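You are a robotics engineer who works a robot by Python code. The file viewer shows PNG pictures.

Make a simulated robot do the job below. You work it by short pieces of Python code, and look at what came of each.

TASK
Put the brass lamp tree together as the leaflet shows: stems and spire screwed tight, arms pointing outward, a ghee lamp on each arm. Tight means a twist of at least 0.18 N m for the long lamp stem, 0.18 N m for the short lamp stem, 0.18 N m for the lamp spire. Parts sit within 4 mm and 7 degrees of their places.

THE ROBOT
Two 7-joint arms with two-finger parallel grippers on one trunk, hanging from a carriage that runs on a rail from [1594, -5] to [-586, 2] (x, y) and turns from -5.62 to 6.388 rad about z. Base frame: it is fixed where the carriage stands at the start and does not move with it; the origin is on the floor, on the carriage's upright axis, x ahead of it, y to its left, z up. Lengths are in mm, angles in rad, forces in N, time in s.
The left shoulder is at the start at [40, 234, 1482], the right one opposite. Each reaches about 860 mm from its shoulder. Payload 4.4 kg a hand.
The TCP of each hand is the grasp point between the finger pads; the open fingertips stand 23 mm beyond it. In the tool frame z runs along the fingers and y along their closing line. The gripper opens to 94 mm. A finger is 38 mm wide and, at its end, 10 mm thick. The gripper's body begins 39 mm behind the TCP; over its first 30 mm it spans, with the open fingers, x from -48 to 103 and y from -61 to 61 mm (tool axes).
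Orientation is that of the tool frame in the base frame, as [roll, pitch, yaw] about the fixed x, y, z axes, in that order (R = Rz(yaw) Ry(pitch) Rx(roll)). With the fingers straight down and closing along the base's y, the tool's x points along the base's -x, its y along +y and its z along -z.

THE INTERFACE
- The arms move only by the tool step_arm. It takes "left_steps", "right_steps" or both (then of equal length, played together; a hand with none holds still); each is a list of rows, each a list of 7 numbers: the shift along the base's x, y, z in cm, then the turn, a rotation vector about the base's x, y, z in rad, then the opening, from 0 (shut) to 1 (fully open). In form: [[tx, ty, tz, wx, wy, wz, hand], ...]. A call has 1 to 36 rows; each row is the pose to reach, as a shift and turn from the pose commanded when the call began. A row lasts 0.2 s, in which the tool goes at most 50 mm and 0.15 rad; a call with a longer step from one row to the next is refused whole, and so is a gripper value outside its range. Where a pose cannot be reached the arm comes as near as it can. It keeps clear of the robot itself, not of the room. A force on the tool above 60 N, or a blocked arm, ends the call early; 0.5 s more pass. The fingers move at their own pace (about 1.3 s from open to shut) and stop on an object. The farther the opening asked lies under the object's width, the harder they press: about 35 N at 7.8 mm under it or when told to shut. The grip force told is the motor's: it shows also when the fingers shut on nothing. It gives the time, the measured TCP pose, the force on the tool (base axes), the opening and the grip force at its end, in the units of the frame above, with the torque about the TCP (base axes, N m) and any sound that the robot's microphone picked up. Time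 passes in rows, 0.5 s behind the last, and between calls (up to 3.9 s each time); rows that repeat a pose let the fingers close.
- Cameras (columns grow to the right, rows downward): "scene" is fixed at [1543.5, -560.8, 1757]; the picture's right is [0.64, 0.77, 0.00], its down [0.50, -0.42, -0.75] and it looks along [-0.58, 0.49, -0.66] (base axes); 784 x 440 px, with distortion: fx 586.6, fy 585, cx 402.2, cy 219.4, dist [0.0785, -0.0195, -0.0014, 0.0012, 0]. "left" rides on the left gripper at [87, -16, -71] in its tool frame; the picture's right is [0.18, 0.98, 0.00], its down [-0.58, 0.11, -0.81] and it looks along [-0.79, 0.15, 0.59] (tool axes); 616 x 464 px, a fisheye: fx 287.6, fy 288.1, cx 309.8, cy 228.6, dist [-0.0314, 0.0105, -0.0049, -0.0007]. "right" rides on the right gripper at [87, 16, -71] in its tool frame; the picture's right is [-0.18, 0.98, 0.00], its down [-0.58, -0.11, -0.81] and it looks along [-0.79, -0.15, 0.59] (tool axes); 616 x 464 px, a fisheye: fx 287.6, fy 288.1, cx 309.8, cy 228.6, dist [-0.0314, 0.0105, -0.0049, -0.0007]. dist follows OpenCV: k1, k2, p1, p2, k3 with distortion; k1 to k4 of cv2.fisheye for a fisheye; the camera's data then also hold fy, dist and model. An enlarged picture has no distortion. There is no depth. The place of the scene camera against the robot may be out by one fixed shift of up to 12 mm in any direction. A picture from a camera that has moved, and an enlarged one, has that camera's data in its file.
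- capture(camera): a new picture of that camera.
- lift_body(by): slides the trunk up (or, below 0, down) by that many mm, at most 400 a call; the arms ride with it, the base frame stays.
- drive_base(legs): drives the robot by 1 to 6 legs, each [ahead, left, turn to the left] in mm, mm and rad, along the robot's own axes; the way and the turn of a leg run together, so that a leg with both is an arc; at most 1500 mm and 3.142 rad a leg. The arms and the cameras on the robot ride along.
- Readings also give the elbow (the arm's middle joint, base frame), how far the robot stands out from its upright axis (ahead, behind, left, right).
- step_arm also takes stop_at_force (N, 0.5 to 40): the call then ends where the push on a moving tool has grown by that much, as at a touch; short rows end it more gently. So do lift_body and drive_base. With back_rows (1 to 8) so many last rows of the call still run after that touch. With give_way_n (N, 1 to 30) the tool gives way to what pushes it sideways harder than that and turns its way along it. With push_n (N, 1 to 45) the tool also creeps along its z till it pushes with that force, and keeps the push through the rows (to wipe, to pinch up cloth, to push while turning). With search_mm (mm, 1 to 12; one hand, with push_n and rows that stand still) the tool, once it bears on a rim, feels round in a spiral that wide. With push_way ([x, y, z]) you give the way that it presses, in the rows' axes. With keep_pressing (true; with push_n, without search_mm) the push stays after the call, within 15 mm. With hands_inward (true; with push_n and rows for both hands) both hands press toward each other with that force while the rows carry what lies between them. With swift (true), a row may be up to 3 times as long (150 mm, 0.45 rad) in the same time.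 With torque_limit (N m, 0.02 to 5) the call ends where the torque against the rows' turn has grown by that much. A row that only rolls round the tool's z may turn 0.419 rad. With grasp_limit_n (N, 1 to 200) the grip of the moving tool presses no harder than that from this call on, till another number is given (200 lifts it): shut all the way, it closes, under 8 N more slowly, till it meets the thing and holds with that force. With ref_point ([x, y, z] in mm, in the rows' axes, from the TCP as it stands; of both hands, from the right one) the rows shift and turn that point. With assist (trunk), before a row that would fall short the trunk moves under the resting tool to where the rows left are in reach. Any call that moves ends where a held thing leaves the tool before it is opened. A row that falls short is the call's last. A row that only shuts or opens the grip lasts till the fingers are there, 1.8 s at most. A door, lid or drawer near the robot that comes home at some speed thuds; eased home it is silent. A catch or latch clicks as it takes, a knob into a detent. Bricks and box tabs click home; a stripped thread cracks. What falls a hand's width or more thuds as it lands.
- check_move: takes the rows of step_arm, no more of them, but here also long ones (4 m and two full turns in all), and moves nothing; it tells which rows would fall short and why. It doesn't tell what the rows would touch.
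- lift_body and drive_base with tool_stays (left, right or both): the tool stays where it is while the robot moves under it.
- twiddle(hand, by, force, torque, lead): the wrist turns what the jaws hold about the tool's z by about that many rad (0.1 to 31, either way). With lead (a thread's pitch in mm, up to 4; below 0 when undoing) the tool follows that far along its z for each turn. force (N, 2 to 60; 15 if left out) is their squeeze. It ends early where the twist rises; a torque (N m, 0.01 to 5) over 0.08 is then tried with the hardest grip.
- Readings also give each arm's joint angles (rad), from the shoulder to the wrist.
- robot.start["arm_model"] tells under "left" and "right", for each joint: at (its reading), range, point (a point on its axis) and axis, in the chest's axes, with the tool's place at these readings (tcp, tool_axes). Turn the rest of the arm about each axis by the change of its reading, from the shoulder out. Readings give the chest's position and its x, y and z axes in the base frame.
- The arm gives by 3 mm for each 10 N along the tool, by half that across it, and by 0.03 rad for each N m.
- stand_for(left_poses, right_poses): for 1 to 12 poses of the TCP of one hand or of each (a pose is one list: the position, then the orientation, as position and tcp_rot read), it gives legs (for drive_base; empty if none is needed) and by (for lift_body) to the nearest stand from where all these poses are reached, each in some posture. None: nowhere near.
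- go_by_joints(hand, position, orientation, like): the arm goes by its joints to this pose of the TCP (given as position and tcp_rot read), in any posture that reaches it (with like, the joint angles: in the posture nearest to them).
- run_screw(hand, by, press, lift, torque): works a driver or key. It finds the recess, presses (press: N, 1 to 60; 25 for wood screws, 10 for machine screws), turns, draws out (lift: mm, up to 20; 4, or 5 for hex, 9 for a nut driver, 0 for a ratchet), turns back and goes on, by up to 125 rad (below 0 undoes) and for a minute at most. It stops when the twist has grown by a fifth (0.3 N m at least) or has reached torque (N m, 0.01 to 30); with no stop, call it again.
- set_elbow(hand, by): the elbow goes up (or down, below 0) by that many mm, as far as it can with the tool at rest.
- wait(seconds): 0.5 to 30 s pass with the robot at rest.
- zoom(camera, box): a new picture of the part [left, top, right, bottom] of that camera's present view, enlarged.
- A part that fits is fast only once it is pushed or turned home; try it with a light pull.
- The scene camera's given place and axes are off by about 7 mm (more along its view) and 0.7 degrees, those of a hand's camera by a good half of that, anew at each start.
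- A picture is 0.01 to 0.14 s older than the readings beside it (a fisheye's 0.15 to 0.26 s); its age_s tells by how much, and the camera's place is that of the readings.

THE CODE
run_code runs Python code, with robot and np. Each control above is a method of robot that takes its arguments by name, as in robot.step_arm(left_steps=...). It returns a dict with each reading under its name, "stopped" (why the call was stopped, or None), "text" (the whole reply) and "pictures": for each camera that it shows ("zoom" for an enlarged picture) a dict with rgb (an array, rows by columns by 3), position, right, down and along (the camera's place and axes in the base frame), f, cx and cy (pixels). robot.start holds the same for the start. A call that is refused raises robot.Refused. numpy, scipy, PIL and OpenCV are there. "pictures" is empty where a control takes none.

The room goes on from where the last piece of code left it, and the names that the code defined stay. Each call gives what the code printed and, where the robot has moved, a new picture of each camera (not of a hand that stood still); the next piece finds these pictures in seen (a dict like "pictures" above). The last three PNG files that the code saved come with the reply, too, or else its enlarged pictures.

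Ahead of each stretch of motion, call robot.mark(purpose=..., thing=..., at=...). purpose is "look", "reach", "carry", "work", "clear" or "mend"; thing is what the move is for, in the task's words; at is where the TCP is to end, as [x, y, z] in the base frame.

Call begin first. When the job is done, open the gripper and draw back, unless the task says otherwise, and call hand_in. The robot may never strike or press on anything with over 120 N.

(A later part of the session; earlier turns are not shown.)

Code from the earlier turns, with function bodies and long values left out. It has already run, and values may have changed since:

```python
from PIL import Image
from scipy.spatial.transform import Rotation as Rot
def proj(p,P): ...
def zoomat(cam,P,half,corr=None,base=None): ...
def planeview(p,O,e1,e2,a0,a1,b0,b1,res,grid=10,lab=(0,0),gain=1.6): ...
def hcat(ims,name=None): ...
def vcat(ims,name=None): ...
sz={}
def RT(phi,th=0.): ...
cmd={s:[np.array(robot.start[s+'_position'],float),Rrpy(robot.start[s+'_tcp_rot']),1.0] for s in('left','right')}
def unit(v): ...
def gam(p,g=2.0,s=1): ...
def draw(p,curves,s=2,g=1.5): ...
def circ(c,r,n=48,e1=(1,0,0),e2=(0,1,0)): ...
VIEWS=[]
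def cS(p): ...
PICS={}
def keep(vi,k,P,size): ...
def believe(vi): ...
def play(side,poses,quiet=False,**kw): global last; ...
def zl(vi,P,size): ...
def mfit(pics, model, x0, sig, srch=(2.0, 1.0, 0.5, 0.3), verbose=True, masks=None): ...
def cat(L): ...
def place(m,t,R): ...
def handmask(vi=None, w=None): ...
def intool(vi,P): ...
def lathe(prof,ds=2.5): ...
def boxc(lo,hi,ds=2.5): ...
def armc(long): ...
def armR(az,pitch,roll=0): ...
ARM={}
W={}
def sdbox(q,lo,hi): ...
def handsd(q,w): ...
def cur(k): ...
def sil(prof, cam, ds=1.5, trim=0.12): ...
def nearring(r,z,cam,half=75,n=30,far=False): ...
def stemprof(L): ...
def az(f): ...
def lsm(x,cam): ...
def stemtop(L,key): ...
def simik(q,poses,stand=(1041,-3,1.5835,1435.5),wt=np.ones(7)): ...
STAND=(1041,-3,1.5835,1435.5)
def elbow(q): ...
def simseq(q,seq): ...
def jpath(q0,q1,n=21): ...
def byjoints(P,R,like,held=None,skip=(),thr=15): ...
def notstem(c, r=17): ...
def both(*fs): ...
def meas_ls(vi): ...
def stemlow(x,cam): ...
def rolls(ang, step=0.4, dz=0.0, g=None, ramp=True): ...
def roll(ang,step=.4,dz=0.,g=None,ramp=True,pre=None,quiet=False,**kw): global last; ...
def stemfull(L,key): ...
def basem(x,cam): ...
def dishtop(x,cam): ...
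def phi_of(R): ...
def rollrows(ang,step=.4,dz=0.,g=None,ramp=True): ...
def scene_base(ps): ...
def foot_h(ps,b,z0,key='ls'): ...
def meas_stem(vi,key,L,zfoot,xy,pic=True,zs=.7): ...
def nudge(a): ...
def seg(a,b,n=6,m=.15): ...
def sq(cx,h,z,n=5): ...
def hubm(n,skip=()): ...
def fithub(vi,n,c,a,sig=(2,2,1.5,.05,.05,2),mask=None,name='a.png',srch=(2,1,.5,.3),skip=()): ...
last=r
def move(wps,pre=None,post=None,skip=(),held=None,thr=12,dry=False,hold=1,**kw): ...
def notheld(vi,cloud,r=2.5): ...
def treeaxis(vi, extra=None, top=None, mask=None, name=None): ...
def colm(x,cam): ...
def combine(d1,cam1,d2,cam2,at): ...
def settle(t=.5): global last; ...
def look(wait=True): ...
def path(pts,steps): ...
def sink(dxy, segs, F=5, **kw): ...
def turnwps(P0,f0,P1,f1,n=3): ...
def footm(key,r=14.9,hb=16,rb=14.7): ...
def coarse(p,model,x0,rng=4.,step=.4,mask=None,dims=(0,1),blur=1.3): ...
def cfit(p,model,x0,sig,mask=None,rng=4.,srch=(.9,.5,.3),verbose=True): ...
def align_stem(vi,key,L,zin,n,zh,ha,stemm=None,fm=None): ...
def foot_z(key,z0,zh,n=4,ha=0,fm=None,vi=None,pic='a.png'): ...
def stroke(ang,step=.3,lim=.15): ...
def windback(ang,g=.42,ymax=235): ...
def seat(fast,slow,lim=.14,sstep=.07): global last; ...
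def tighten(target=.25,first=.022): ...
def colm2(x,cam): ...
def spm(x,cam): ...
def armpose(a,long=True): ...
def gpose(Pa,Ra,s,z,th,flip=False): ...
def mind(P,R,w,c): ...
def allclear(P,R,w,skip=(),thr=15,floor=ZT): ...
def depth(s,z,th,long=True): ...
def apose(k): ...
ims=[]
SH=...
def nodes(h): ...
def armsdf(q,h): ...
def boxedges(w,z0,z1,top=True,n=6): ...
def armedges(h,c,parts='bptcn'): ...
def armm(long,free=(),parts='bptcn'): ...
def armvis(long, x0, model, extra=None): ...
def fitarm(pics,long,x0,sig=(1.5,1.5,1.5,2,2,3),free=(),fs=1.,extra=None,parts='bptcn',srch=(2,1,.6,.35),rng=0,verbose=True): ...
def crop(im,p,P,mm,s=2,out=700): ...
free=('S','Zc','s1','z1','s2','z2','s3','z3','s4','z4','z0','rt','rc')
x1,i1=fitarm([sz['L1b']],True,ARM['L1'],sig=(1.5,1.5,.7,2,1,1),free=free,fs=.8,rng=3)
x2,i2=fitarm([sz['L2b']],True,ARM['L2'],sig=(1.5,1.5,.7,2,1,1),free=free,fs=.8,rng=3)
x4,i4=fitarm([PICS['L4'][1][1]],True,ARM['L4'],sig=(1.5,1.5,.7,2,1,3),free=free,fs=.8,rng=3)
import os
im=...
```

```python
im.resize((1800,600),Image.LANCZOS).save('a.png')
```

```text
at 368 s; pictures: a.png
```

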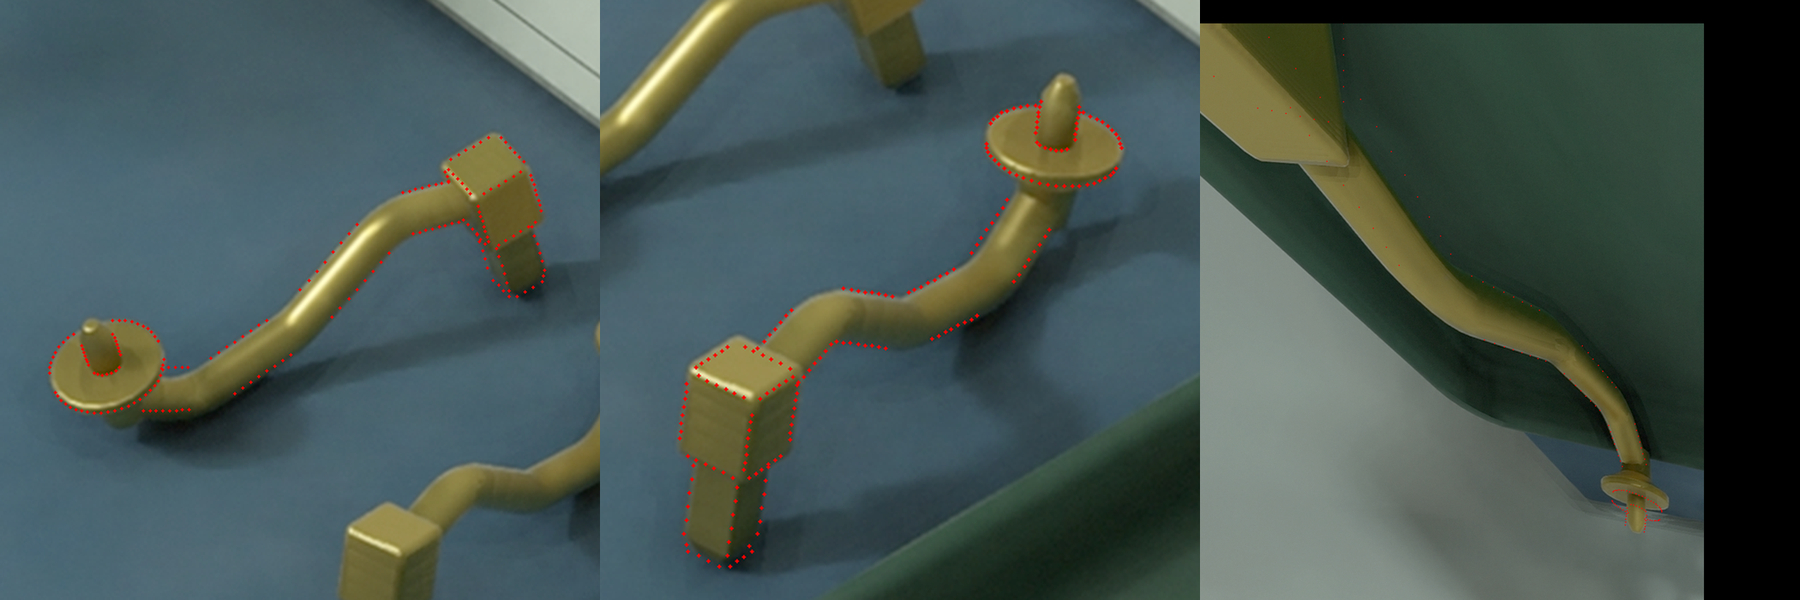

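```python
ARM['L1']=list(x1[:6]); ARM['L2']=list(x2[:6])
SH[True].update(s1=20.5,z1=15.2,s2=44.,z2=3.,s3=65.,z3=1.,s4=80.,z4=9.5,z0=8.5)
def tube(long):
    N=nodes(SH[long]); return np.r_[N[:,[0,2]],[[SH[long]['S'],18]]]
def setarm(k):
    Pa,Ra=apose(k); W[k]=armc(k[0]=='L')@Ra.T+Pa
setarm('L1'); setarm('L2')
Pa,Ra=apose('L1'); PG,RG=gpose(Pa,Ra,45.5,24.6,17); print(PG,depth(45.5,24.6,17),allclear(PG,RG,28,skip=('L1',)))
P0,R0,_=cmd['left']; print(P0,phi_of(R0))
f0=phi_of(R0); 
wps=[dict(P=P0+48*az(f0-180)+[0,0,22],R=R0,v=20,b=15),dict(P=[600,40,1000],R=RT(f0+55,10),b=60),dict(P=PG+[0,0,100],R=RG,g=.33,b=40),dict(P=PG+[0,0,36],v=22)]
ps=move(wps,pre=.5,dry=True,thr=20)
qs=simik(last['left_joint angles'],ps,STAND); print(qs[::4]); print(np.array([elbow(q) for q in qs])[::4])
```

```text
[643.17 136.53 770.31] [6.3, 4.6, 2.8, 3.0, 4.8] ('tip 0.5 cam 29.0 wall 411', [('lamp1', 'cam', 8.0)])
[ 459.98   10.07 1040.71] 155.61533715753163
  clearances: [('spire', 'finger', 7.1, 1), ('spire', 'body', 10.4, 0), ('spire', 'cam', 10.9, 8), ('hub3', 'finger', 14.4, 0), ('ss', 'finger', 19.6, 0)] rows 23
[[-0.97  0.32  1.    2.05  0.91 -1.56 -2.6 ]
 [-1.02  0.21  1.01  2.22  0.9  -1.6  -2.51]
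 [-0.85  0.07  0.95  2.25  0.8  -1.71 -2.06]
 [-0.66 -0.11  0.94  2.2   0.69 -1.7  -1.7 ]
 [-0.46 -0.29  1.01  2.01  0.65 -1.46 -1.49]
 [-0.35 -0.34  1.04  1.77  0.67 -1.21 -1.44]]
[[ 665.25 -243.44 1224.93]
 [ 706.78 -265.46 1231.5 ]
 [ 758.27 -233.19 1175.7 ]
 [ 824.94 -182.32 1128.84]
 [ 890.51 -111.4  1099.43]
 [ 906.05  -73.63 1089.61]]
at 368 s; pictures: scene
```

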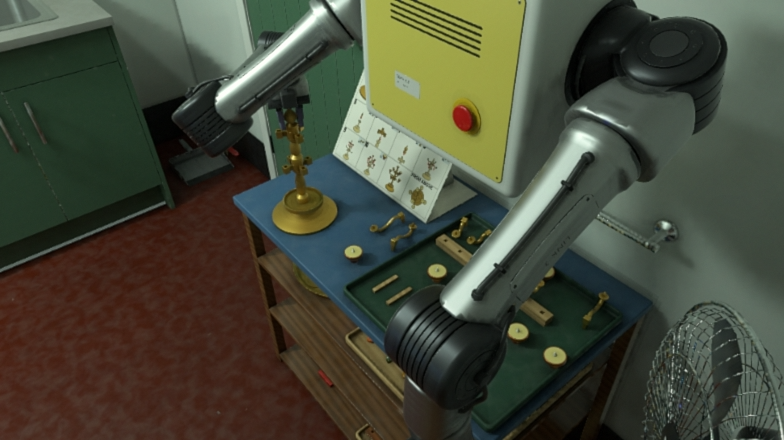

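```python
wps=[dict(P=P0+48*az(f0-180)+[0,0,28],R=R0,v=22,b=15),dict(P=[610,40,1015],R=RT(f0+50,8),b=60),dict(P=PG+[0,0,100],R=RG,g=.33,b=40),dict(P=PG+[0,0,36],v=22)]
ps=move(wps+[dict(P=PG)],pre=.5,dry=True,thr=20,skip=('L1',))
robot.mark(purpose='reach',thing='long lamp arm',at=[float(v) for v in PG.round()])
r=move(wps,pre=.5,thr=20)
vi=look(); Pa,Ra=apose('L1'); p=keep(vi,'L1',Pa+Ra@[42,0,8],58); gam(p,1.5,1).save('a.png'); print(vi,p['rgb'].shape)
```

```text
clearances: [('floor', 'finger', 0.5, 23), ('spire', 'finger', 7.1, 0), ('lamp1', 'cam', 8.0, 23), ('spire', 'body', 10.4, 0), ('hub3', 'finger', 14.4, 0), ('spire', 'cam', 17.9, 8), ('ss', 'finger', 19.6, 0)] rows 24
  clearances: [('spire', 'finger', 7.1, 0), ('spire', 'body', 10.4, 0), ('hub3', 'finger', 14.4, 0), ('spire', 'cam', 17.9, 8), ('ss', 'finger', 19.6, 0)] rows 23
t 374.2   | [642.2 136.9 805.4] meas-cmd [-0.97  0.37 -0.91] mrad [ 2.  1. 10.] F [1.0, -0.1, -0.1] T [-0.02, -0.03, 0.0] w 31.3 gf 0.0 
    q [-0.525, -0.155, 0.728, 1.656, 0.792, -0.941, -1.248] el [845.4, -132.5, 1101.0]
50 (616, 616, 3)
at 375 s; pictures: scene, left, a.png
```

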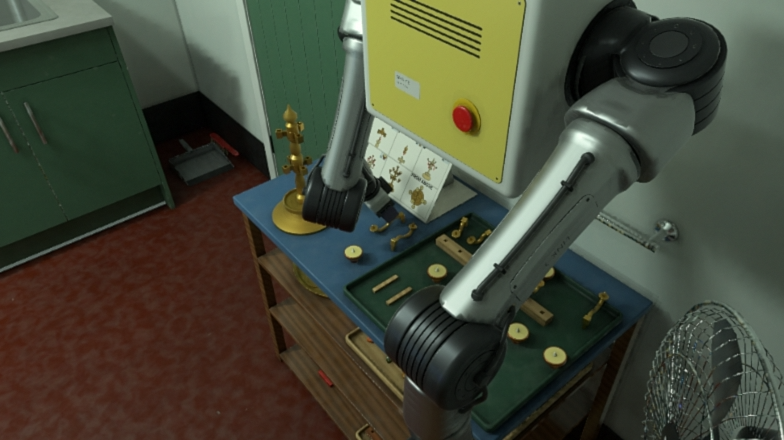

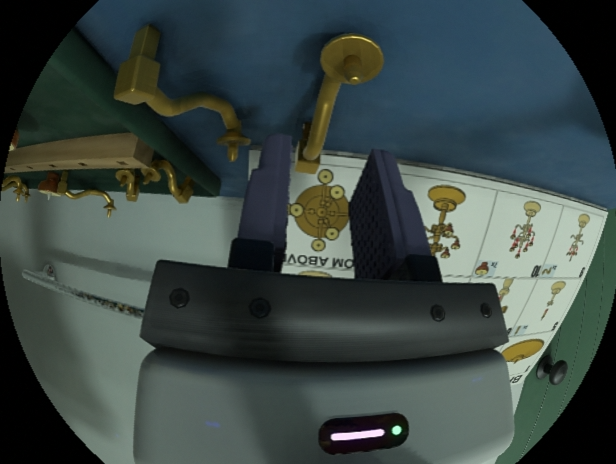

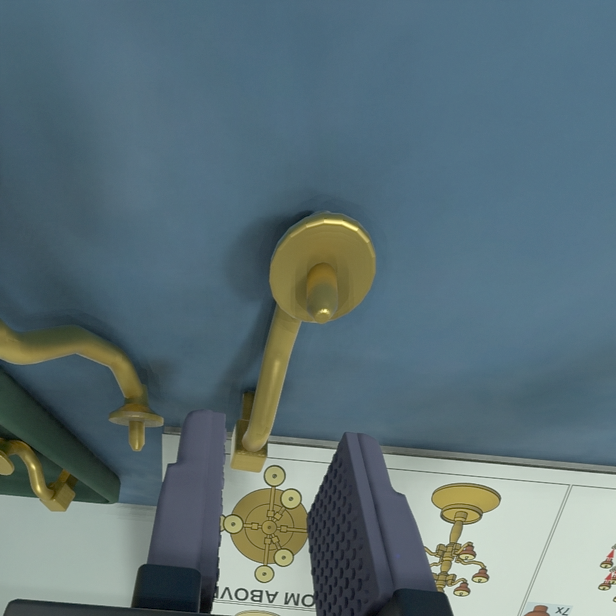

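```python
Pb,Rb=apose('L2'); p2=keep(vi,'L2',Pb+Rb@[35,0,8],45); p2a=zl(vi,Pb+Rb@[3,0,0],25); p2b=zl(vi,Pb+Rb@[68,0,14],25)
pa=zl(vi,Pa+Ra@[62,0,12],28); pb=zl(vi,Pa+Ra@[10,0,4],22)
KEEP=dict(v50=(pa,pb,p2a,p2b,p2))
hcat([gam(q,1.5,1).resize((480,480)) for q in (p2a,p2b,pa,pb)]).save('a.png')
planeview(p2,Pb,Rb[:,0],Rb[:,2],-15,100,-25,40,.1,10).save('b.png')
```

```text
at 375 s; pictures: a.png, b.png
```

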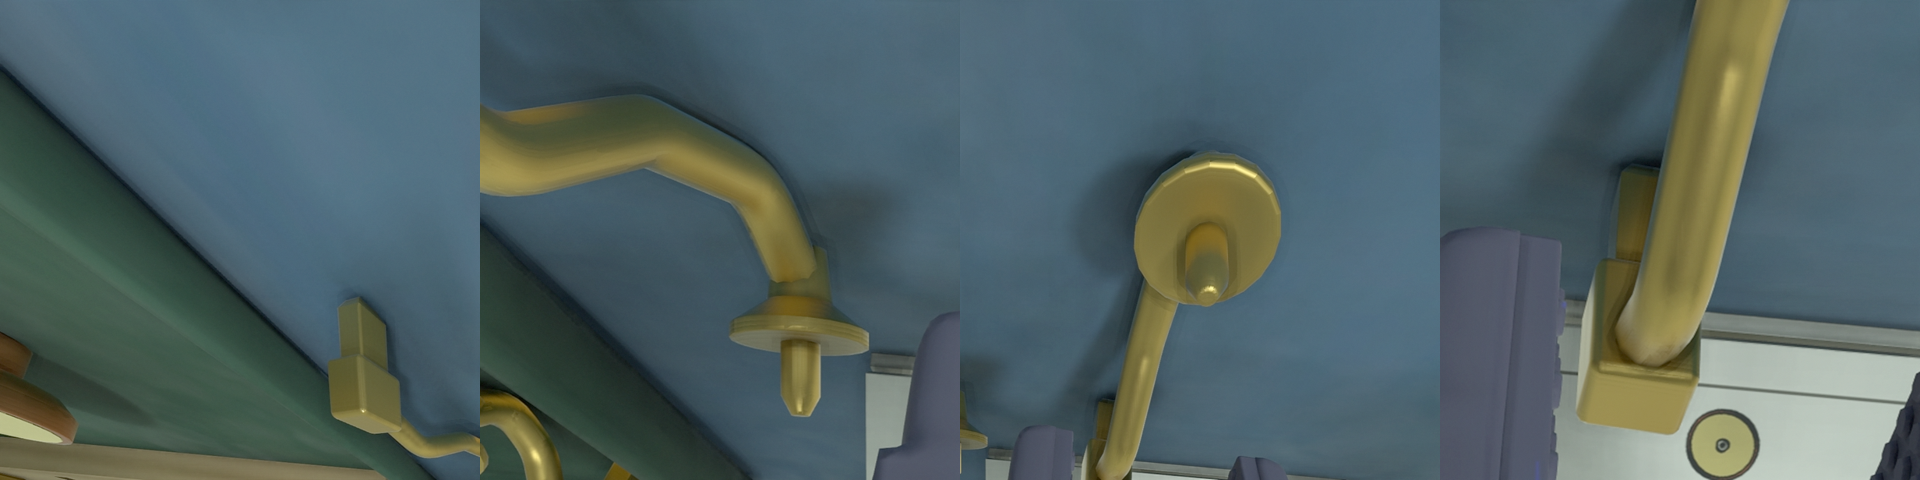

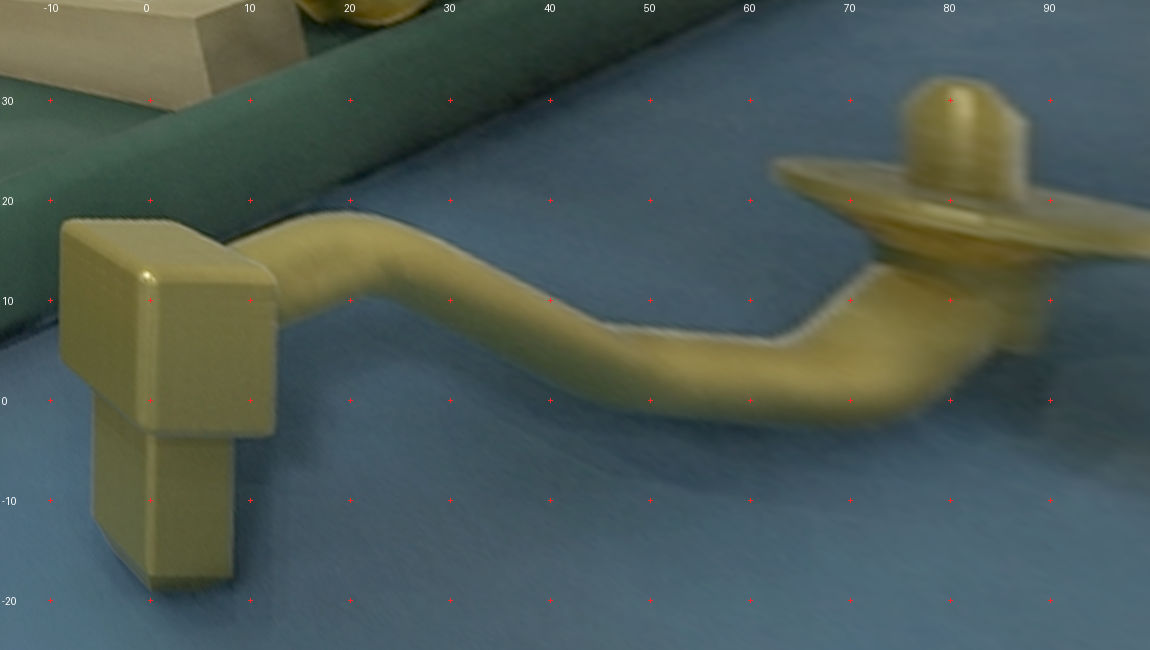

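```python
SH[True].update(s4=77.,z4=7.,Lp=16.3)
free=('Zc','s1','z1','s2','z2','s3','z3','s4','z4','z0','rt','rc','rp','hb','hp','Hb','Lp','tc')
hm=handmask(vi)
x2,i2=fitarm([p2,p2a,p2b],True,ARM['L2'],sig=(1.5,1.5,1.5,1.5,1,2),free=free,fs=.7,rng=3,extra=[hm]*3); print({k:round(float(v),2) for k,v in zip(free,x2[6:])})
hcat([crop(i2[1],p2a,x2[:3]+[0,0,0],22,out=600),i2[2].resize((600,600)),crop(i2[0],p2,x2[:3]+armR(*x2[3:6])@[35,0,8],45,out=600)]).save('a.png')
x1,i1=fitarm([pa,pb],True,ARM['L1'],sig=(1.5,1.5,1.5,1.5,1,2),rng=3,extra=[hm]*2)
hcat([i.resize((800,800)) for i in i1]).save('b.png'); print(VIEWS[vi]['P'],cmd['left'][0])
```

```text
fit [718.96 102.48 758.76 103.9   13.46  -0.08  20.47  20.42  15.09  44.05   3.03  65.6    0.79  77.18   6.63   9.12   3.93  10.49   3.01   6.24   3.97  14.2
  16.61   1.89] +- [0.6  0.62 0.55 0.29 0.22 0.26 0.35 0.26 0.21 0.35 0.24 0.54 0.3  0.65 0.45 0.33 0.03 0.12 0.05 0.06 0.05 0.17 0.21 0.11] n 452 inl 0.81
{'Zc': 20.47, 's1': 20.42, 'z1': 15.09, 's2': 44.05, 'z2': 3.03, 's3': 65.6, 'z3': 0.79, 's4': 77.18, 'z4': 6.63, 'z0': 9.12, 'rt': 3.93, 'rc': 10.49, 'rp': 3.01, 'hb': 6.24, 'hp': 3.97, 'Hb': 14.2, 'Lp': 16.61, 'tc': 1.89}
fit [ 653.83  182.54  760.39 -100.47   12.47   -1.35] +- [0.03 0.22 0.08 0.06 0.12 0.12] n 247 inl 0.51
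[642.41 136.76 806.64] [643.17 136.53 806.31]
at 375 s; pictures: a.png, b.png
```

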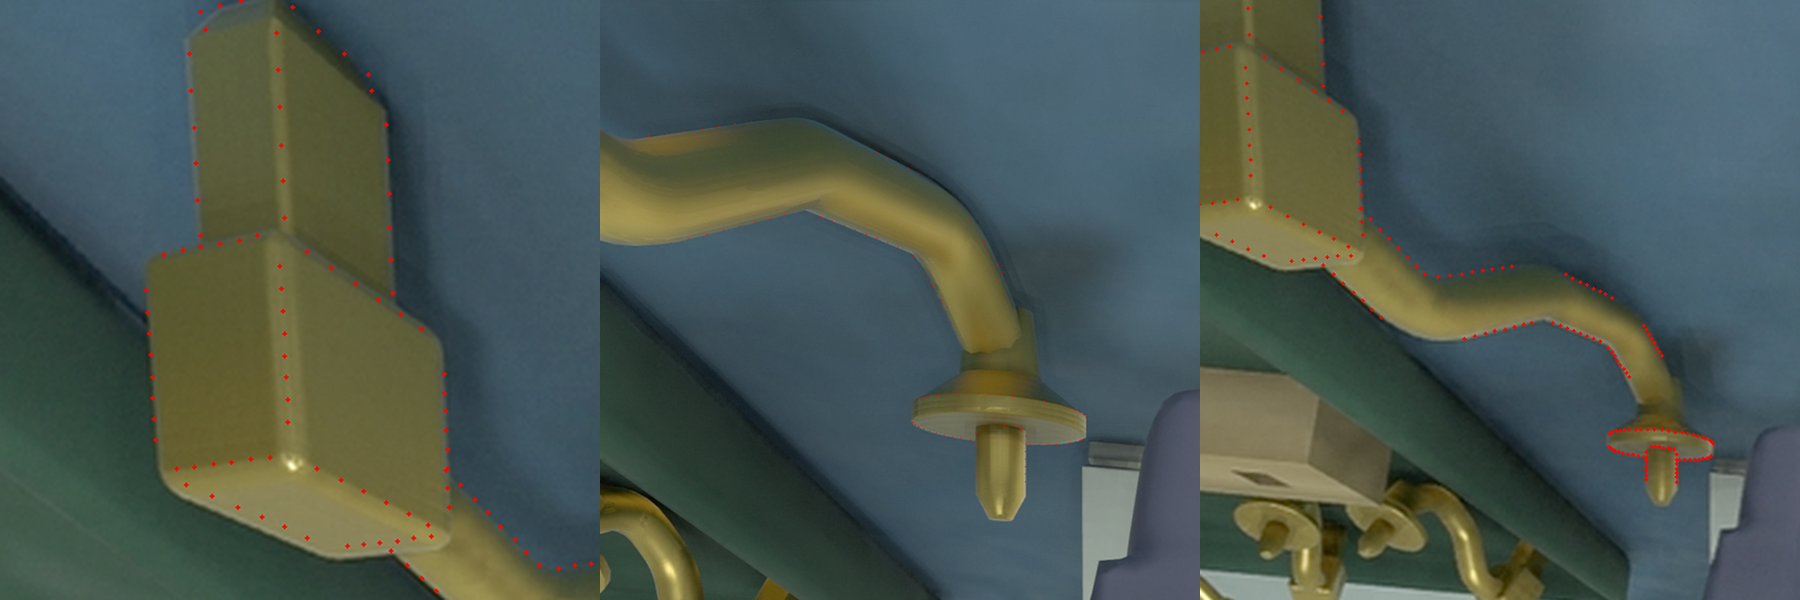

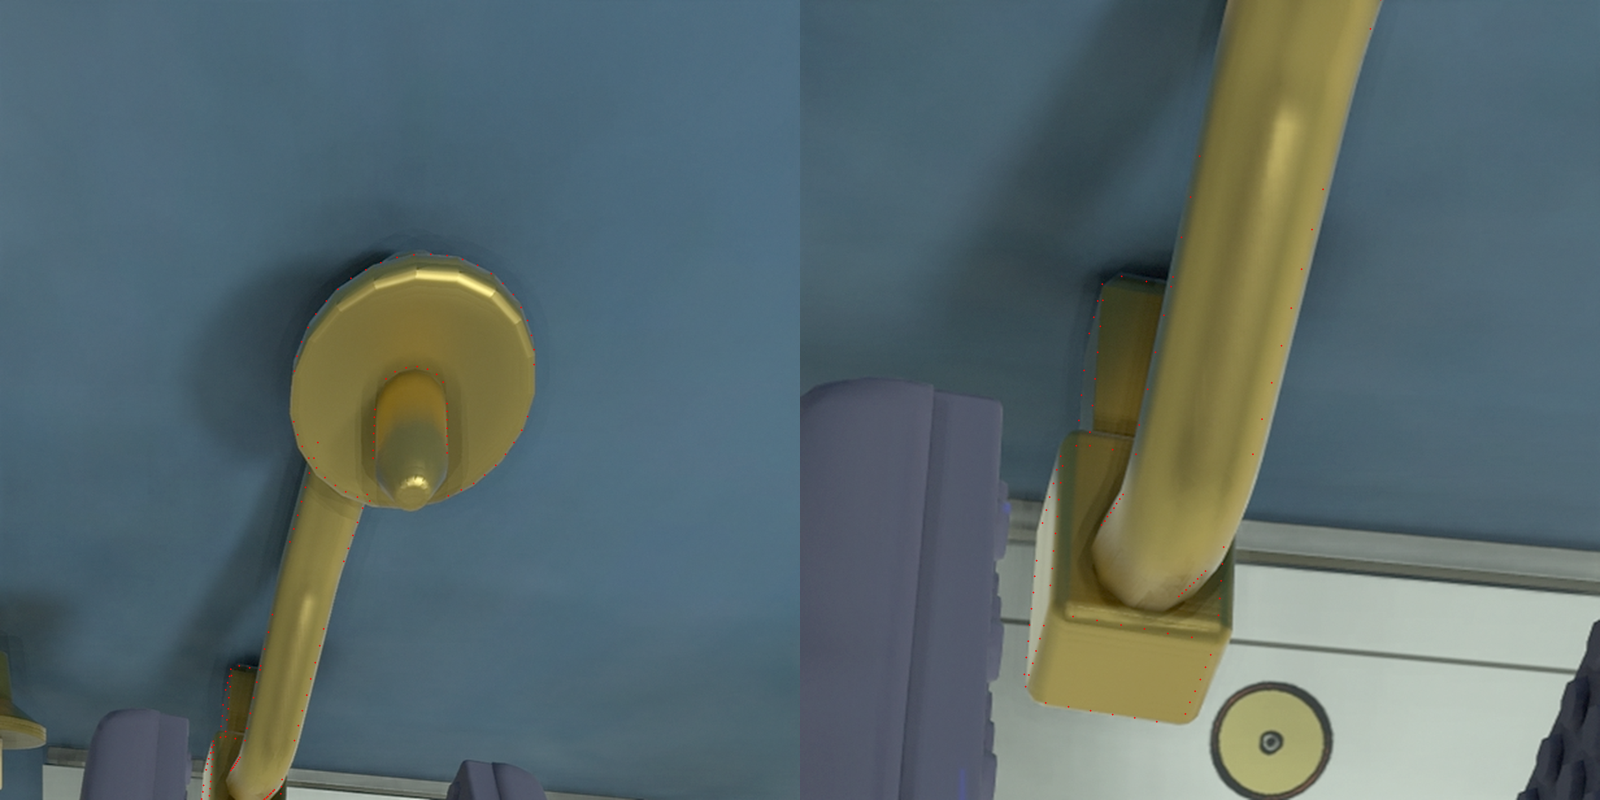

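```python
SH[True].update({k:float(v) for k,v in zip(free,x2[6:])}); SH[True].update(hb=6.4,rt=3.95,rp=3.,hp=4.)
for k in('Zc','rt','rc','rp','hb','hp','Hb','Lp','tc','z0'): SH[False][k]=SH[True][k]
x0=[651.4,185.6,758.3,-99.3,13.2,0]
x1,i1=fitarm([pa,pb],True,x0,sig=(1.5,1.5,1.5,1.5,1,2),rng=2,extra=[hm]*2)
fr=('Zc','rt','rc','rp','hb','Hb','Lp','tc','S')
x1b,i1=fitarm([pa,pb],True,x1,sig=(1.5,1.5,1.5,1.5,1,2),free=fr,fs=.3,extra=[hm]*2,srch=(.8,.5,.3)); print({k:round(float(v),2) for k,v in zip(fr,x1b[6:])})
x2b,i2=fitarm([p2,p2a,p2b],True,x2[:6],sig=(1.5,1.5,1.5,1.5,1,2),extra=[hm]*3)
def lowest(x,long=True):
    h=SH[long]; R=armR(*x[3:6]); N=nodes(h)@R.T+x[:3]; pg=np.array([[sx*3,sy*3,-17.3] for sx in(-1,1) for sy in(-1,1)])@R.T+x[:3]
    return round(pg[:,2].min(),2),round(N[:,2].min()-h['rt'],2)
print(lowest(x1),lowest(x1b),lowest(x2b))
xs,i3=fitarm([sz['L1b']],True,x0,sig=(1.5,1.5,.3,2,1,1),rng=2); print(lowest(xs))
hcat([i.crop((200,100,1032,1132)).resize((832,1032)) for i in i1]).save('b.png')
```

```text
fit [ 653.82  185.28  759.18 -100.38   13.48   -0.34] +- [0.02 0.16 0.06 0.04 0.08 0.12] n 244 inl 0.82
fit [ 653.81  185.52  758.98 -100.33   13.58   -0.1    20.55    3.98   10.52    3.02    6.56   14.24   16.37    1.96   80.94] +- [0.04 0.69 0.27 0.07 0.26 0.12 0.23 0.03 0.09 0.04 0.04 0.11 0.21 0.16 0.25] n 250 inl 0.88
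{'Zc': 20.55, 'rt': 3.98, 'rc': 10.52, 'rp': 3.02, 'hb': 6.56, 'Hb': 14.24, 'Lp': 16.37, 'tc': 1.96, 'S': 80.94}
fit [718.92 102.52 758.76 103.84  13.48  -0.12] +- [0.15 0.15 0.12 0.11 0.06 0.18] n 457 inl 0.78
(np.float64(741.64), np.float64(740.7)) (np.float64(741.45), np.float64(740.4)) (np.float64(741.23), np.float64(740.29))
fit [653.5  183.86 758.24 -99.32  12.42   0.09] +- [0.3  0.25 0.29 0.23 0.21 0.55] n 208 inl 0.8
(np.float64(740.7), np.float64(740.95))
at 375 s; pictures: b.png
```

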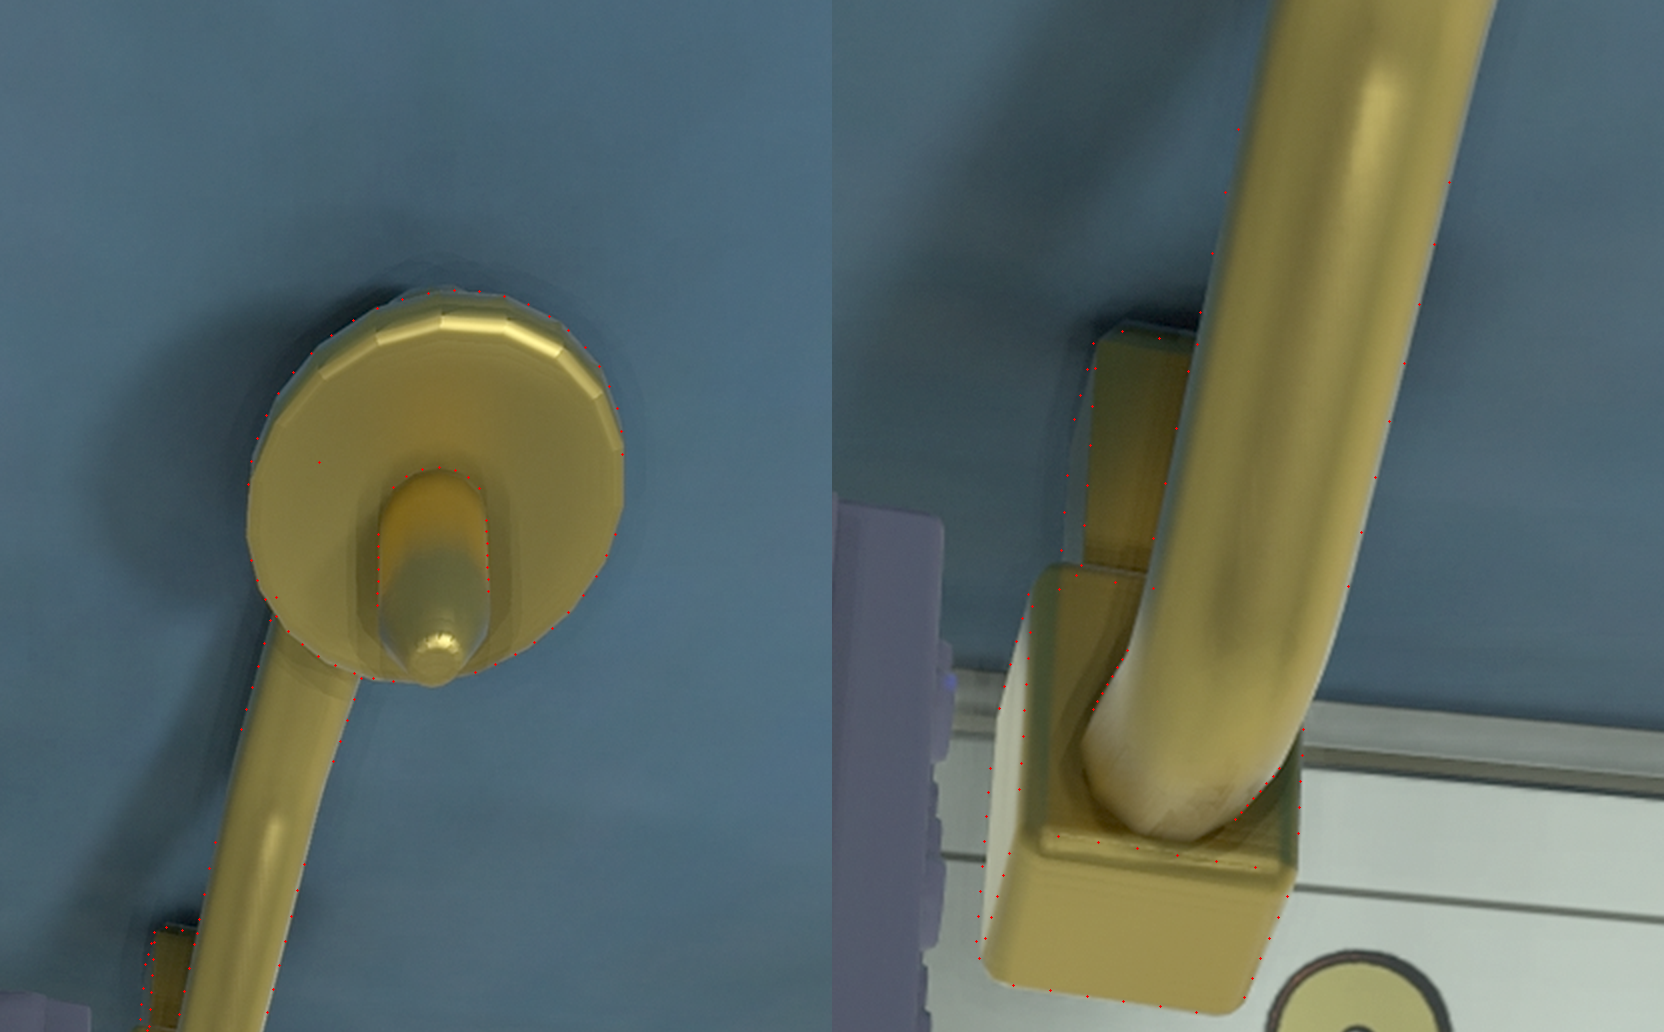

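```python
SH[True].update(hb=6.5,Zc=20.5,rt=3.97,rc=10.5,tc=1.95,Lp=16.4); 
for k in('Zc','rt','rc','rp','hb','hp','Hb','Lp','tc','z0'): SH[False][k]=SH[True][k]
def armc(long):
    h=SH[long]; t=tube(long); L=[boxc([-6.5,-6.5,0],[6.5,6.5,14.2]),boxc([-4,-4,-17.3],[4,4,0]),lathe([(4.5,8),(4.5,16),(10.5,18.5),(10.5,20.5),(3,20.5),(3,29),(1.5,32)])+[h['S'],0,0]]
    for a,b in zip(t,t[1:]):
        d=unit(b-a)
        for s in np.linspace(0,1,9):
            c=a+(b-a)*s; L.append(circ([c[0],0,c[1]],4.,8,(0,1,0),(-d[1],0,d[0])))
    return np.concatenate(L)
ARM['L1']=[653.8,185.4,759.05,-100.35,13.5,0.]; ARM['L2']=list(x2b[:6]); setarm('L1'); setarm('L2')
believe(vi); Pa,Ra=apose('L1'); PG,RG=gpose(Pa,Ra,45.5,24.7,16.8); print(PG,depth(45.5,24.7,16.8),allclear(PG,RG,31,floor=740.6))
r=move([dict(P=PG+[0,0,14],R=RG,v=14,b=6),dict(P=PG,v=5,g=.28)],stop_at_force=8,skip=('L1',))
vi=look(); pa=zl(vi,Pa+Ra@[72,0,20],22); pb=zl(vi,Pa+Ra@[10,0,4],22); hm=handmask(vi)
x1,i1=fitarm([pa,pb],True,ARM['L1'],sig=(1.5,1.5,1.5,1.5,1,2),rng=2,extra=[hm]*2)
def inhand(vi,x):
    V=VIEWS[vi]; Ra=armR(*x[3:6]); t=Ra.T@(V['P']-x[:3]); Rr=Ra.T@V['R']; th=np.degrees(np.arctan2(-Rr[2,0],Rr[0,0]))
    print('  TCP in arm frame',t.round(2),'theta %.2f'%th,'yaw %.2f roll %.2f'%(np.degrees(Rr[0,1]),np.degrees(Rr[2,1])),'| origin in tool',intool(vi,x[:3]).round(2),'cup',intool(vi,x[:3]+Ra@[SH[x_long]['S'],0,20.5]).round(2))
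    return V['R'].T@(x[:3]-V['P']),V['R'].T@Ra
x_long=True; inhand(vi,x1); print(lowest(x1), allclear(VIEWS[vi]['P'],VIEWS[vi]['R'],26,skip=('L1',),floor=lowest(x1)[1]))
hcat([i.resize((800,800)) for i in i1]).save('b.png')
```

```text
[644.82 136.2  772.45] [6.2, 4.5, 2.7, 2.8, 4.5] ('tip 2.4 cam 29.0 wall 411', [('lamp1', 'cam', 8.4), ('L1', 'finger', 11.5)])
  clearances: [('floor', 'finger', 2.7, 4), ('lamp1', 'cam', 8.4, 4)] rows 5
t 376.6   | [645.1 135.8 771.1] meas-cmd [ 0.28 -0.4  -1.35] mrad [-4. -2.  1.] F [-0.3, -0.5, 0.6] T [0.0, -0.03, 0.0] w 26.4 gf 0.1 
    q [-0.496, -0.12, 0.703, 1.51, 0.859, -0.859, -1.351] el [832.8, -123.2, 1097.1]
fit [654.21 184.2  758.09 -99.98  12.91   0.71] +- [0.03 0.15 0.04 0.04 0.04 0.12] n 212 inl 0.67
  TCP in arm frame [45.3  -0.35 24.31] theta 17.26 yaw -0.26 roll 0.50 | origin in tool [-36.05  -0.36  36.65] cup [35.22 -0.54 -6.96]
(np.float64(740.52), np.float64(740.23)) ('tip 1.9 cam 28.9 wall 412', [('lamp1', 'cam', 7.9)])
at 377 s; pictures: scene, left, b.png
```

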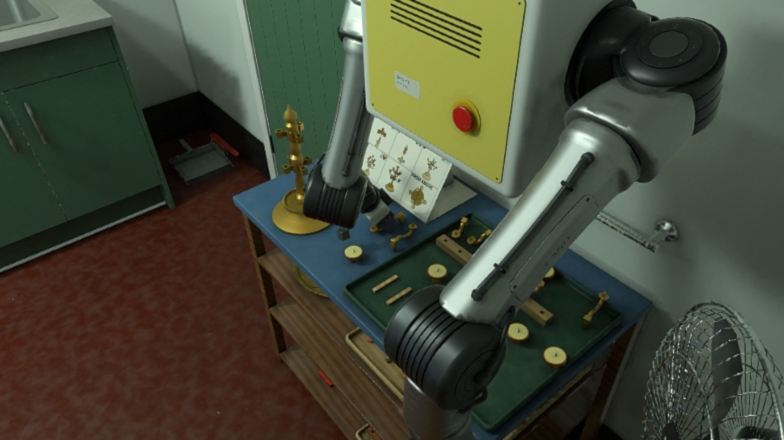

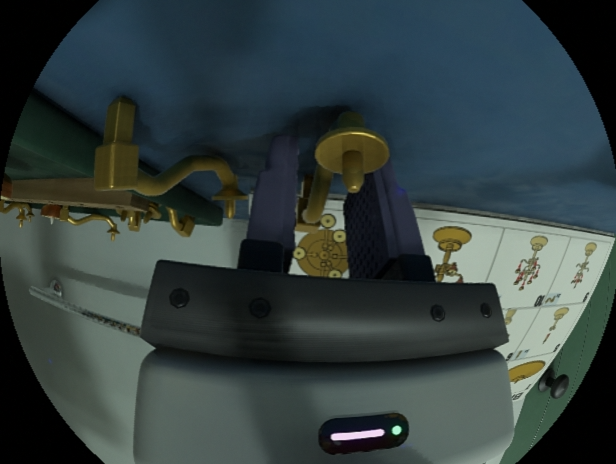

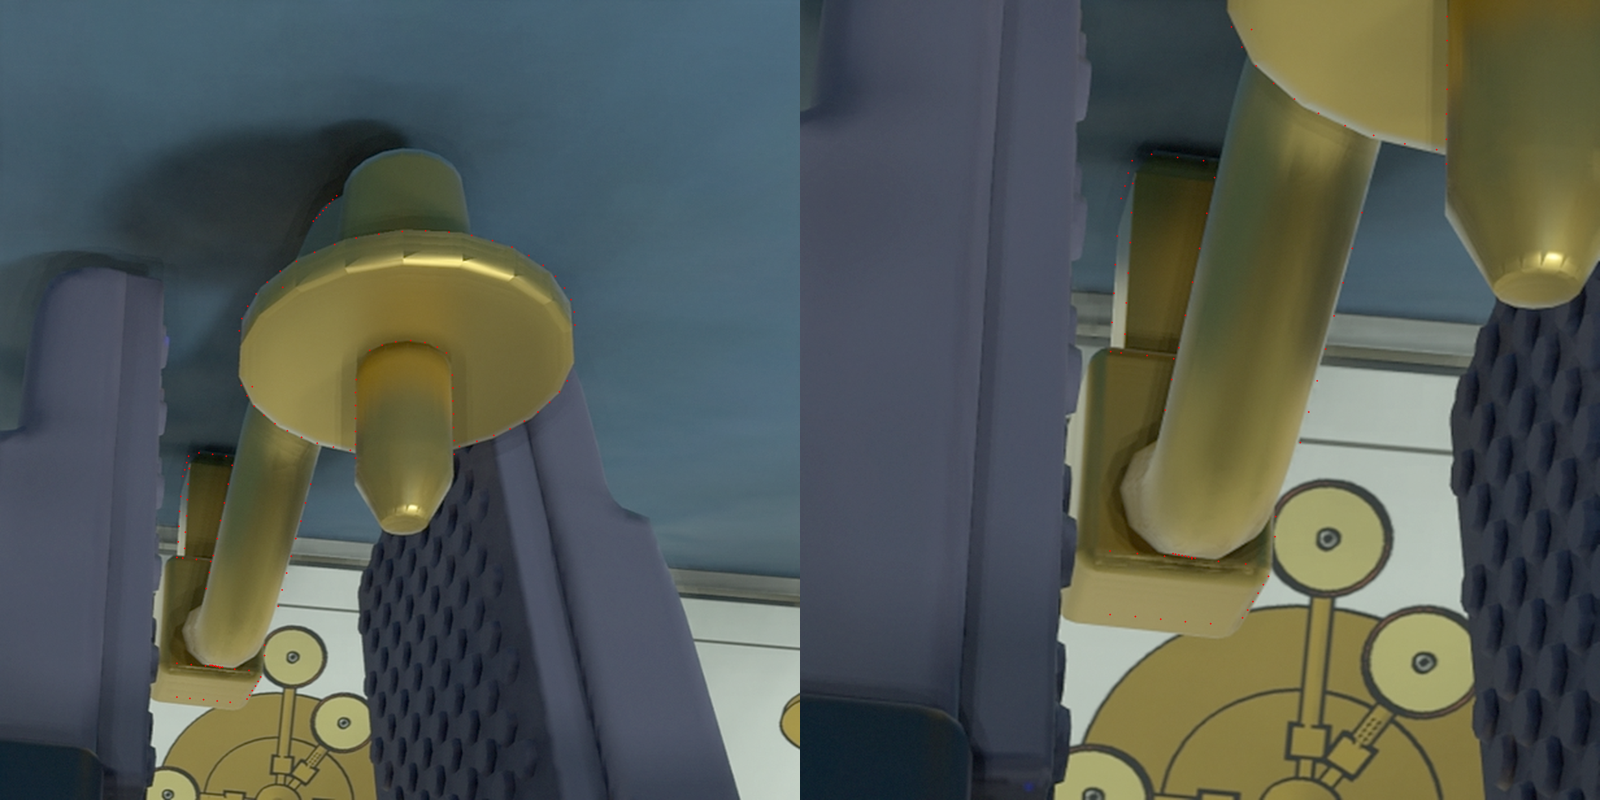

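```python
for L_ in (True,False): SH[L_].update(Hq=8.3,Hp=12.,rq=1.6,rk=4.3,zk=7.)
_ae=armedges
def armedges(h,c,parts='bptcn'):
    L=[_ae(h,c,parts)]; cc=c-[h['S'],0,0]; o=np.array([h['S'],0,0]); Zc=h['Zc']
    if 'k' in parts:
        L.append(place(cat([sil([(h['rp'],Zc+h['Hq']),(h['rq'],Zc+h['Hp'])],cc,.55,.2) if False else tapersil(h['rp'],Zc+h['Hq'],h['rq'],Zc+h['Hp'],cc),nearring(h['rq'],Zc+h['Hp'],cc,60,8,far=True),
                 tapersil(h['rk'],h['zk']+.5,h['rk'],h['zk']+5,cc),nearring(h['rk'],h['zk'],cc,65,10)]),o,np.eye(3)))
    return cat(L)
def tapersil(r0,z0,r1,z1,cam,n=6):
    a0=np.arctan2(cam[1],cam[0]); rc=np.hypot(cam[0],cam[1]); Ls=np.hypot(r1-r0,z1-z0); nr,nz=(z1-z0)/Ls,-(r1-r0)/Ls; c=np.clip((nr*r0-nz*(cam[2]-z0))/(nr*rc),-1,1); L=[]
    for sg in(1,-1):
        a=a0+sg*np.arccos(c); e=np.array([np.cos(a),np.sin(a),0]); L.append(seg(e*r0+[0,0,z0],e*r1+[0,0,z1],n,.2))
    return cat(L)
def armsdf(q,h):
    d=[sdbox(q,[-h['hb'],-h['hb'],0],[h['hb'],h['hb'],h['Hb']]),sdbox(q,[-h['hp'],-h['hp'],-h['Lp']],[h['hp'],h['hp'],0])]
    N=nodes(h)
    for a,b in zip(N,N[1:]):
        t=np.clip((q-a)@(b-a)/((b-a)@(b-a)),0,1); d.append(np.linalg.norm(q-a-t[:,None]*(b-a),axis=1)-h['rt'])
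    r=np.hypot(q[:,0]-h['S'],q[:,1]); a=np.c_[r,0*r,q[:,2]]; Zc=h['Zc']
    d+=[sdbox(a,[-50,-50,Zc-h['tc']],[h['rc'],50,Zc]),sdbox(a,[-50,-50,Zc],[h['rp'],50,Zc+h['Hq']]),sdbox(a,[-50,-50,Zc],[h['rq'],50,Zc+h['Hp']]),sdbox(a,[-50,-50,h['zk']],[h['rk'],50,Zc-1])]
    return np.min(d,0)
fr=('Hq','Hp','rq','rk','zk','Hb','Lp','tc','Zc','rc')
xx,i1=fitarm([pa,pb],True,x1,sig=(.3,.3,.3,.5,.3,.5),free=fr,fs=.8,extra=[hm]*2,parts='bptcnk',srch=(1.5,1,.5,.3)); print({k:round(float(v),2) for k,v in zip(fr,xx[6:])}); inhand(vi,xx)
hcat([i1[0].crop((200,150,1000,950)),i1[1].resize((800,800))]).save('b.png'); KEEP['v51']=(vi,pa,pb)
```

```text
fit [ 654.25  184.35  758.06 -100.06   13.03    0.41    7.84   12.2     0.58    4.04    6.94   15.14   17.52    2.25   20.79   10.36] +- [0.03 0.22 0.06 0.05 0.15 0.1  0.13 0.1  0.09 0.04 0.15 0.08 0.15 0.08 0.14 0.05] n 278 inl 0.75
{'Hq': 7.84, 'Hp': 12.2, 'rq': 0.58, 'rk': 4.04, 'zk': 6.94, 'Hb': 15.14, 'Lp': 17.52, 'tc': 2.25, 'Zc': 20.79, 'rc': 10.36}
  TCP in arm frame [45.4  -0.42 24.46] theta 17.15 yaw -0.18 roll 0.21 | origin in tool [-36.18  -0.37  36.76] cup [35.18 -0.54 -6.72]
at 377 s; pictures: b.png
```

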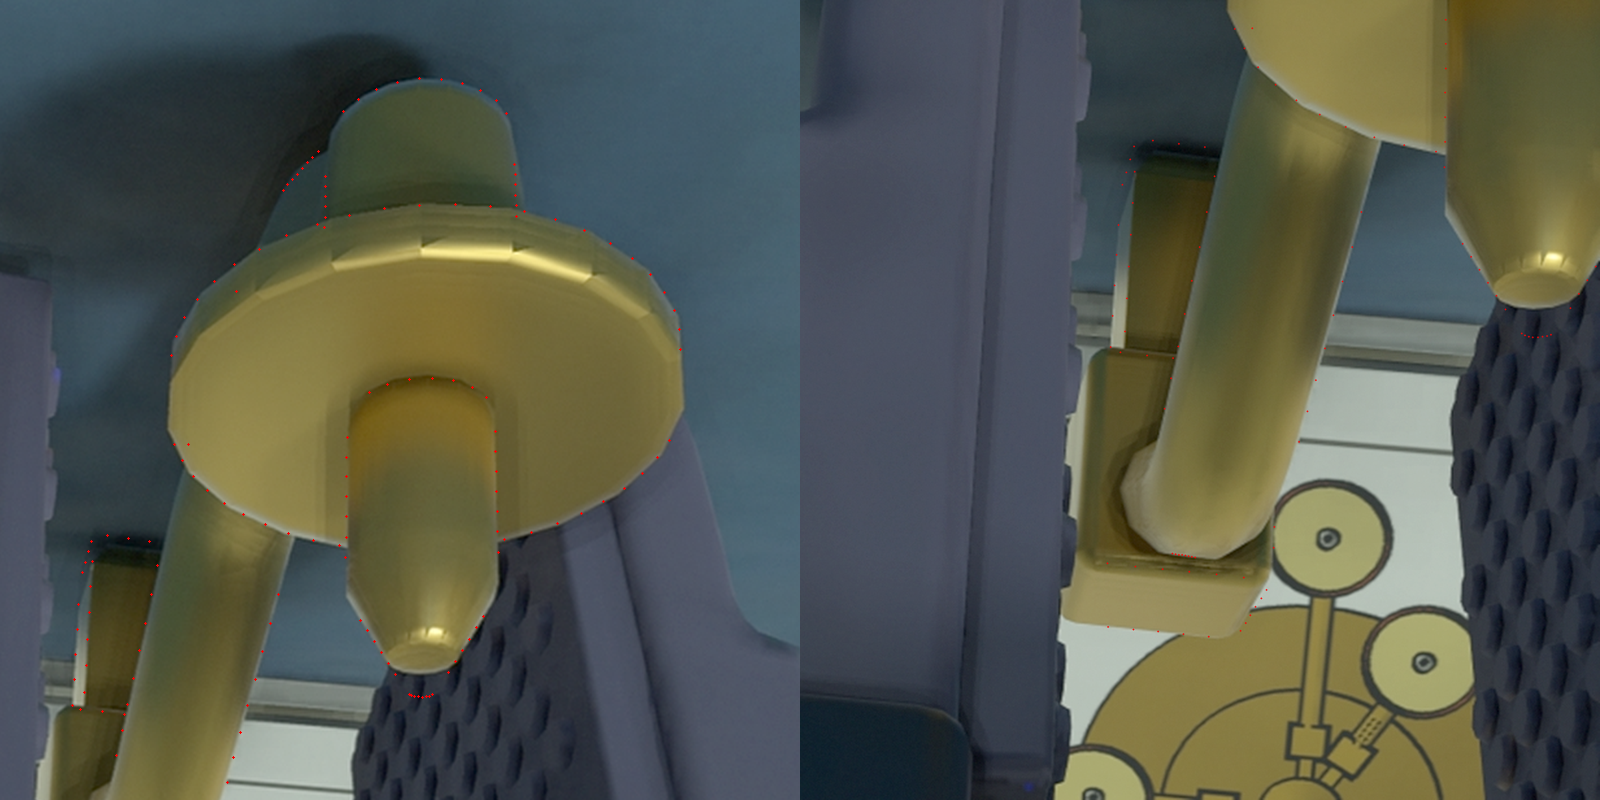

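```python
SH[True].update(Hp=10.6,rq=1.4,Hq=7.9,rk=4.05,zk=6.9,Hb=15.)
fr=('Hq','Hp','rq','rk','zk','Hb','tc','Zc')
xx,i1=fitarm([pa,pb],True,x1,sig=(.3,.3,.3,.5,.3,.5),free=fr,fs=.5,extra=[hm]*2,parts='bptcnk',srch=(.7,.5,.3)); print({k:round(float(v),2) for k,v in zip(fr,xx[6:])}); G0=inhand(vi,xx)
for L_ in(True,False): SH[L_].update({k:float(v) for k,v in zip(fr,xx[6:])})
P,R,g=cmd['left']; P2=P+R@[0,-.4,0]+[0,0,-.8]
r=play('left',[(P2,R,g),(P2,R,0.)],grasp_limit_n=200)
def cupfit(vi,G,long=True,pic='b.png',parts='tcnk',sig=(1.5,1.5,1.5,1.,1.5,1.5)):
    global x_long; x_long=long
    V=VIEWS[vi]; O=V['P']+V['R']@G[0]; Ra=V['R']@G[1]; e=Rot.from_matrix(Ra).as_euler('ZYX',degrees=True)
    p=zl(vi,O+Ra@[SH[long]['S']-3,0,18],19); x,im=fitarm([p],long,[*O,*e],sig=sig,rng=2,extra=[handmask(vi)],parts=parts,srch=(1,.6,.35,.25))
    if pic: im[0].resize((900,900)).save(pic)
    return inhand(vi,x),x
vi=look(); G1,x=cupfit(vi,(G0[0]+[0,.4,0]-VIEWS[vi]['R'].T@[0,0,-.8],G0[1]))
```

```text
fit [ 654.27  184.52  758.05 -100.1    13.05    0.37    7.96   10.9     1.39    4.05    6.87   15.12    2.02   20.66] +- [0.03 0.16 0.05 0.04 0.11 0.1  0.1  0.07 0.09 0.04 0.13 0.07 0.06 0.12] n 279 inl 0.75
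{'Hq': 7.96, 'Hp': 10.9, 'rq': 1.39, 'rk': 4.05, 'zk': 6.87, 'Hb': 15.12, 'tc': 2.02, 'Zc': 20.66}
  TCP in arm frame [45.55 -0.39 24.52] theta 17.13 yaw -0.14 roll 0.18 | origin in tool [-36.31  -0.36  36.85] cup [35.06 -0.49 -6.6 ]
t 378.2   | [644.7 134.6 770.3] meas-cmd [-0.51 -1.53 -1.35] mrad [-4. -2.  1.] F [0.3, 0.4, 0.5] T [0.01, 0.0, 0.05] w 7.2 gf 35.4 
    q [-0.496, -0.122, 0.702, 1.508, 0.859, -0.855, -1.353] el [832.4, -125.0, 1094.9]
fit [ 654.82  184.32  758.75 -100.25   13.12   -0.49] +- [0.49 0.14 0.25 0.38 0.16 0.19] n 115 inl 0.92
  TCP in arm frame [46.37 -0.47 23.67] theta 17.09 yaw -0.04 roll -0.61 | origin in tool [-37.37  -0.19  36.26] cup [34.03 -0.46 -7.14]
at 379 s; pictures: scene, left, b.png
```

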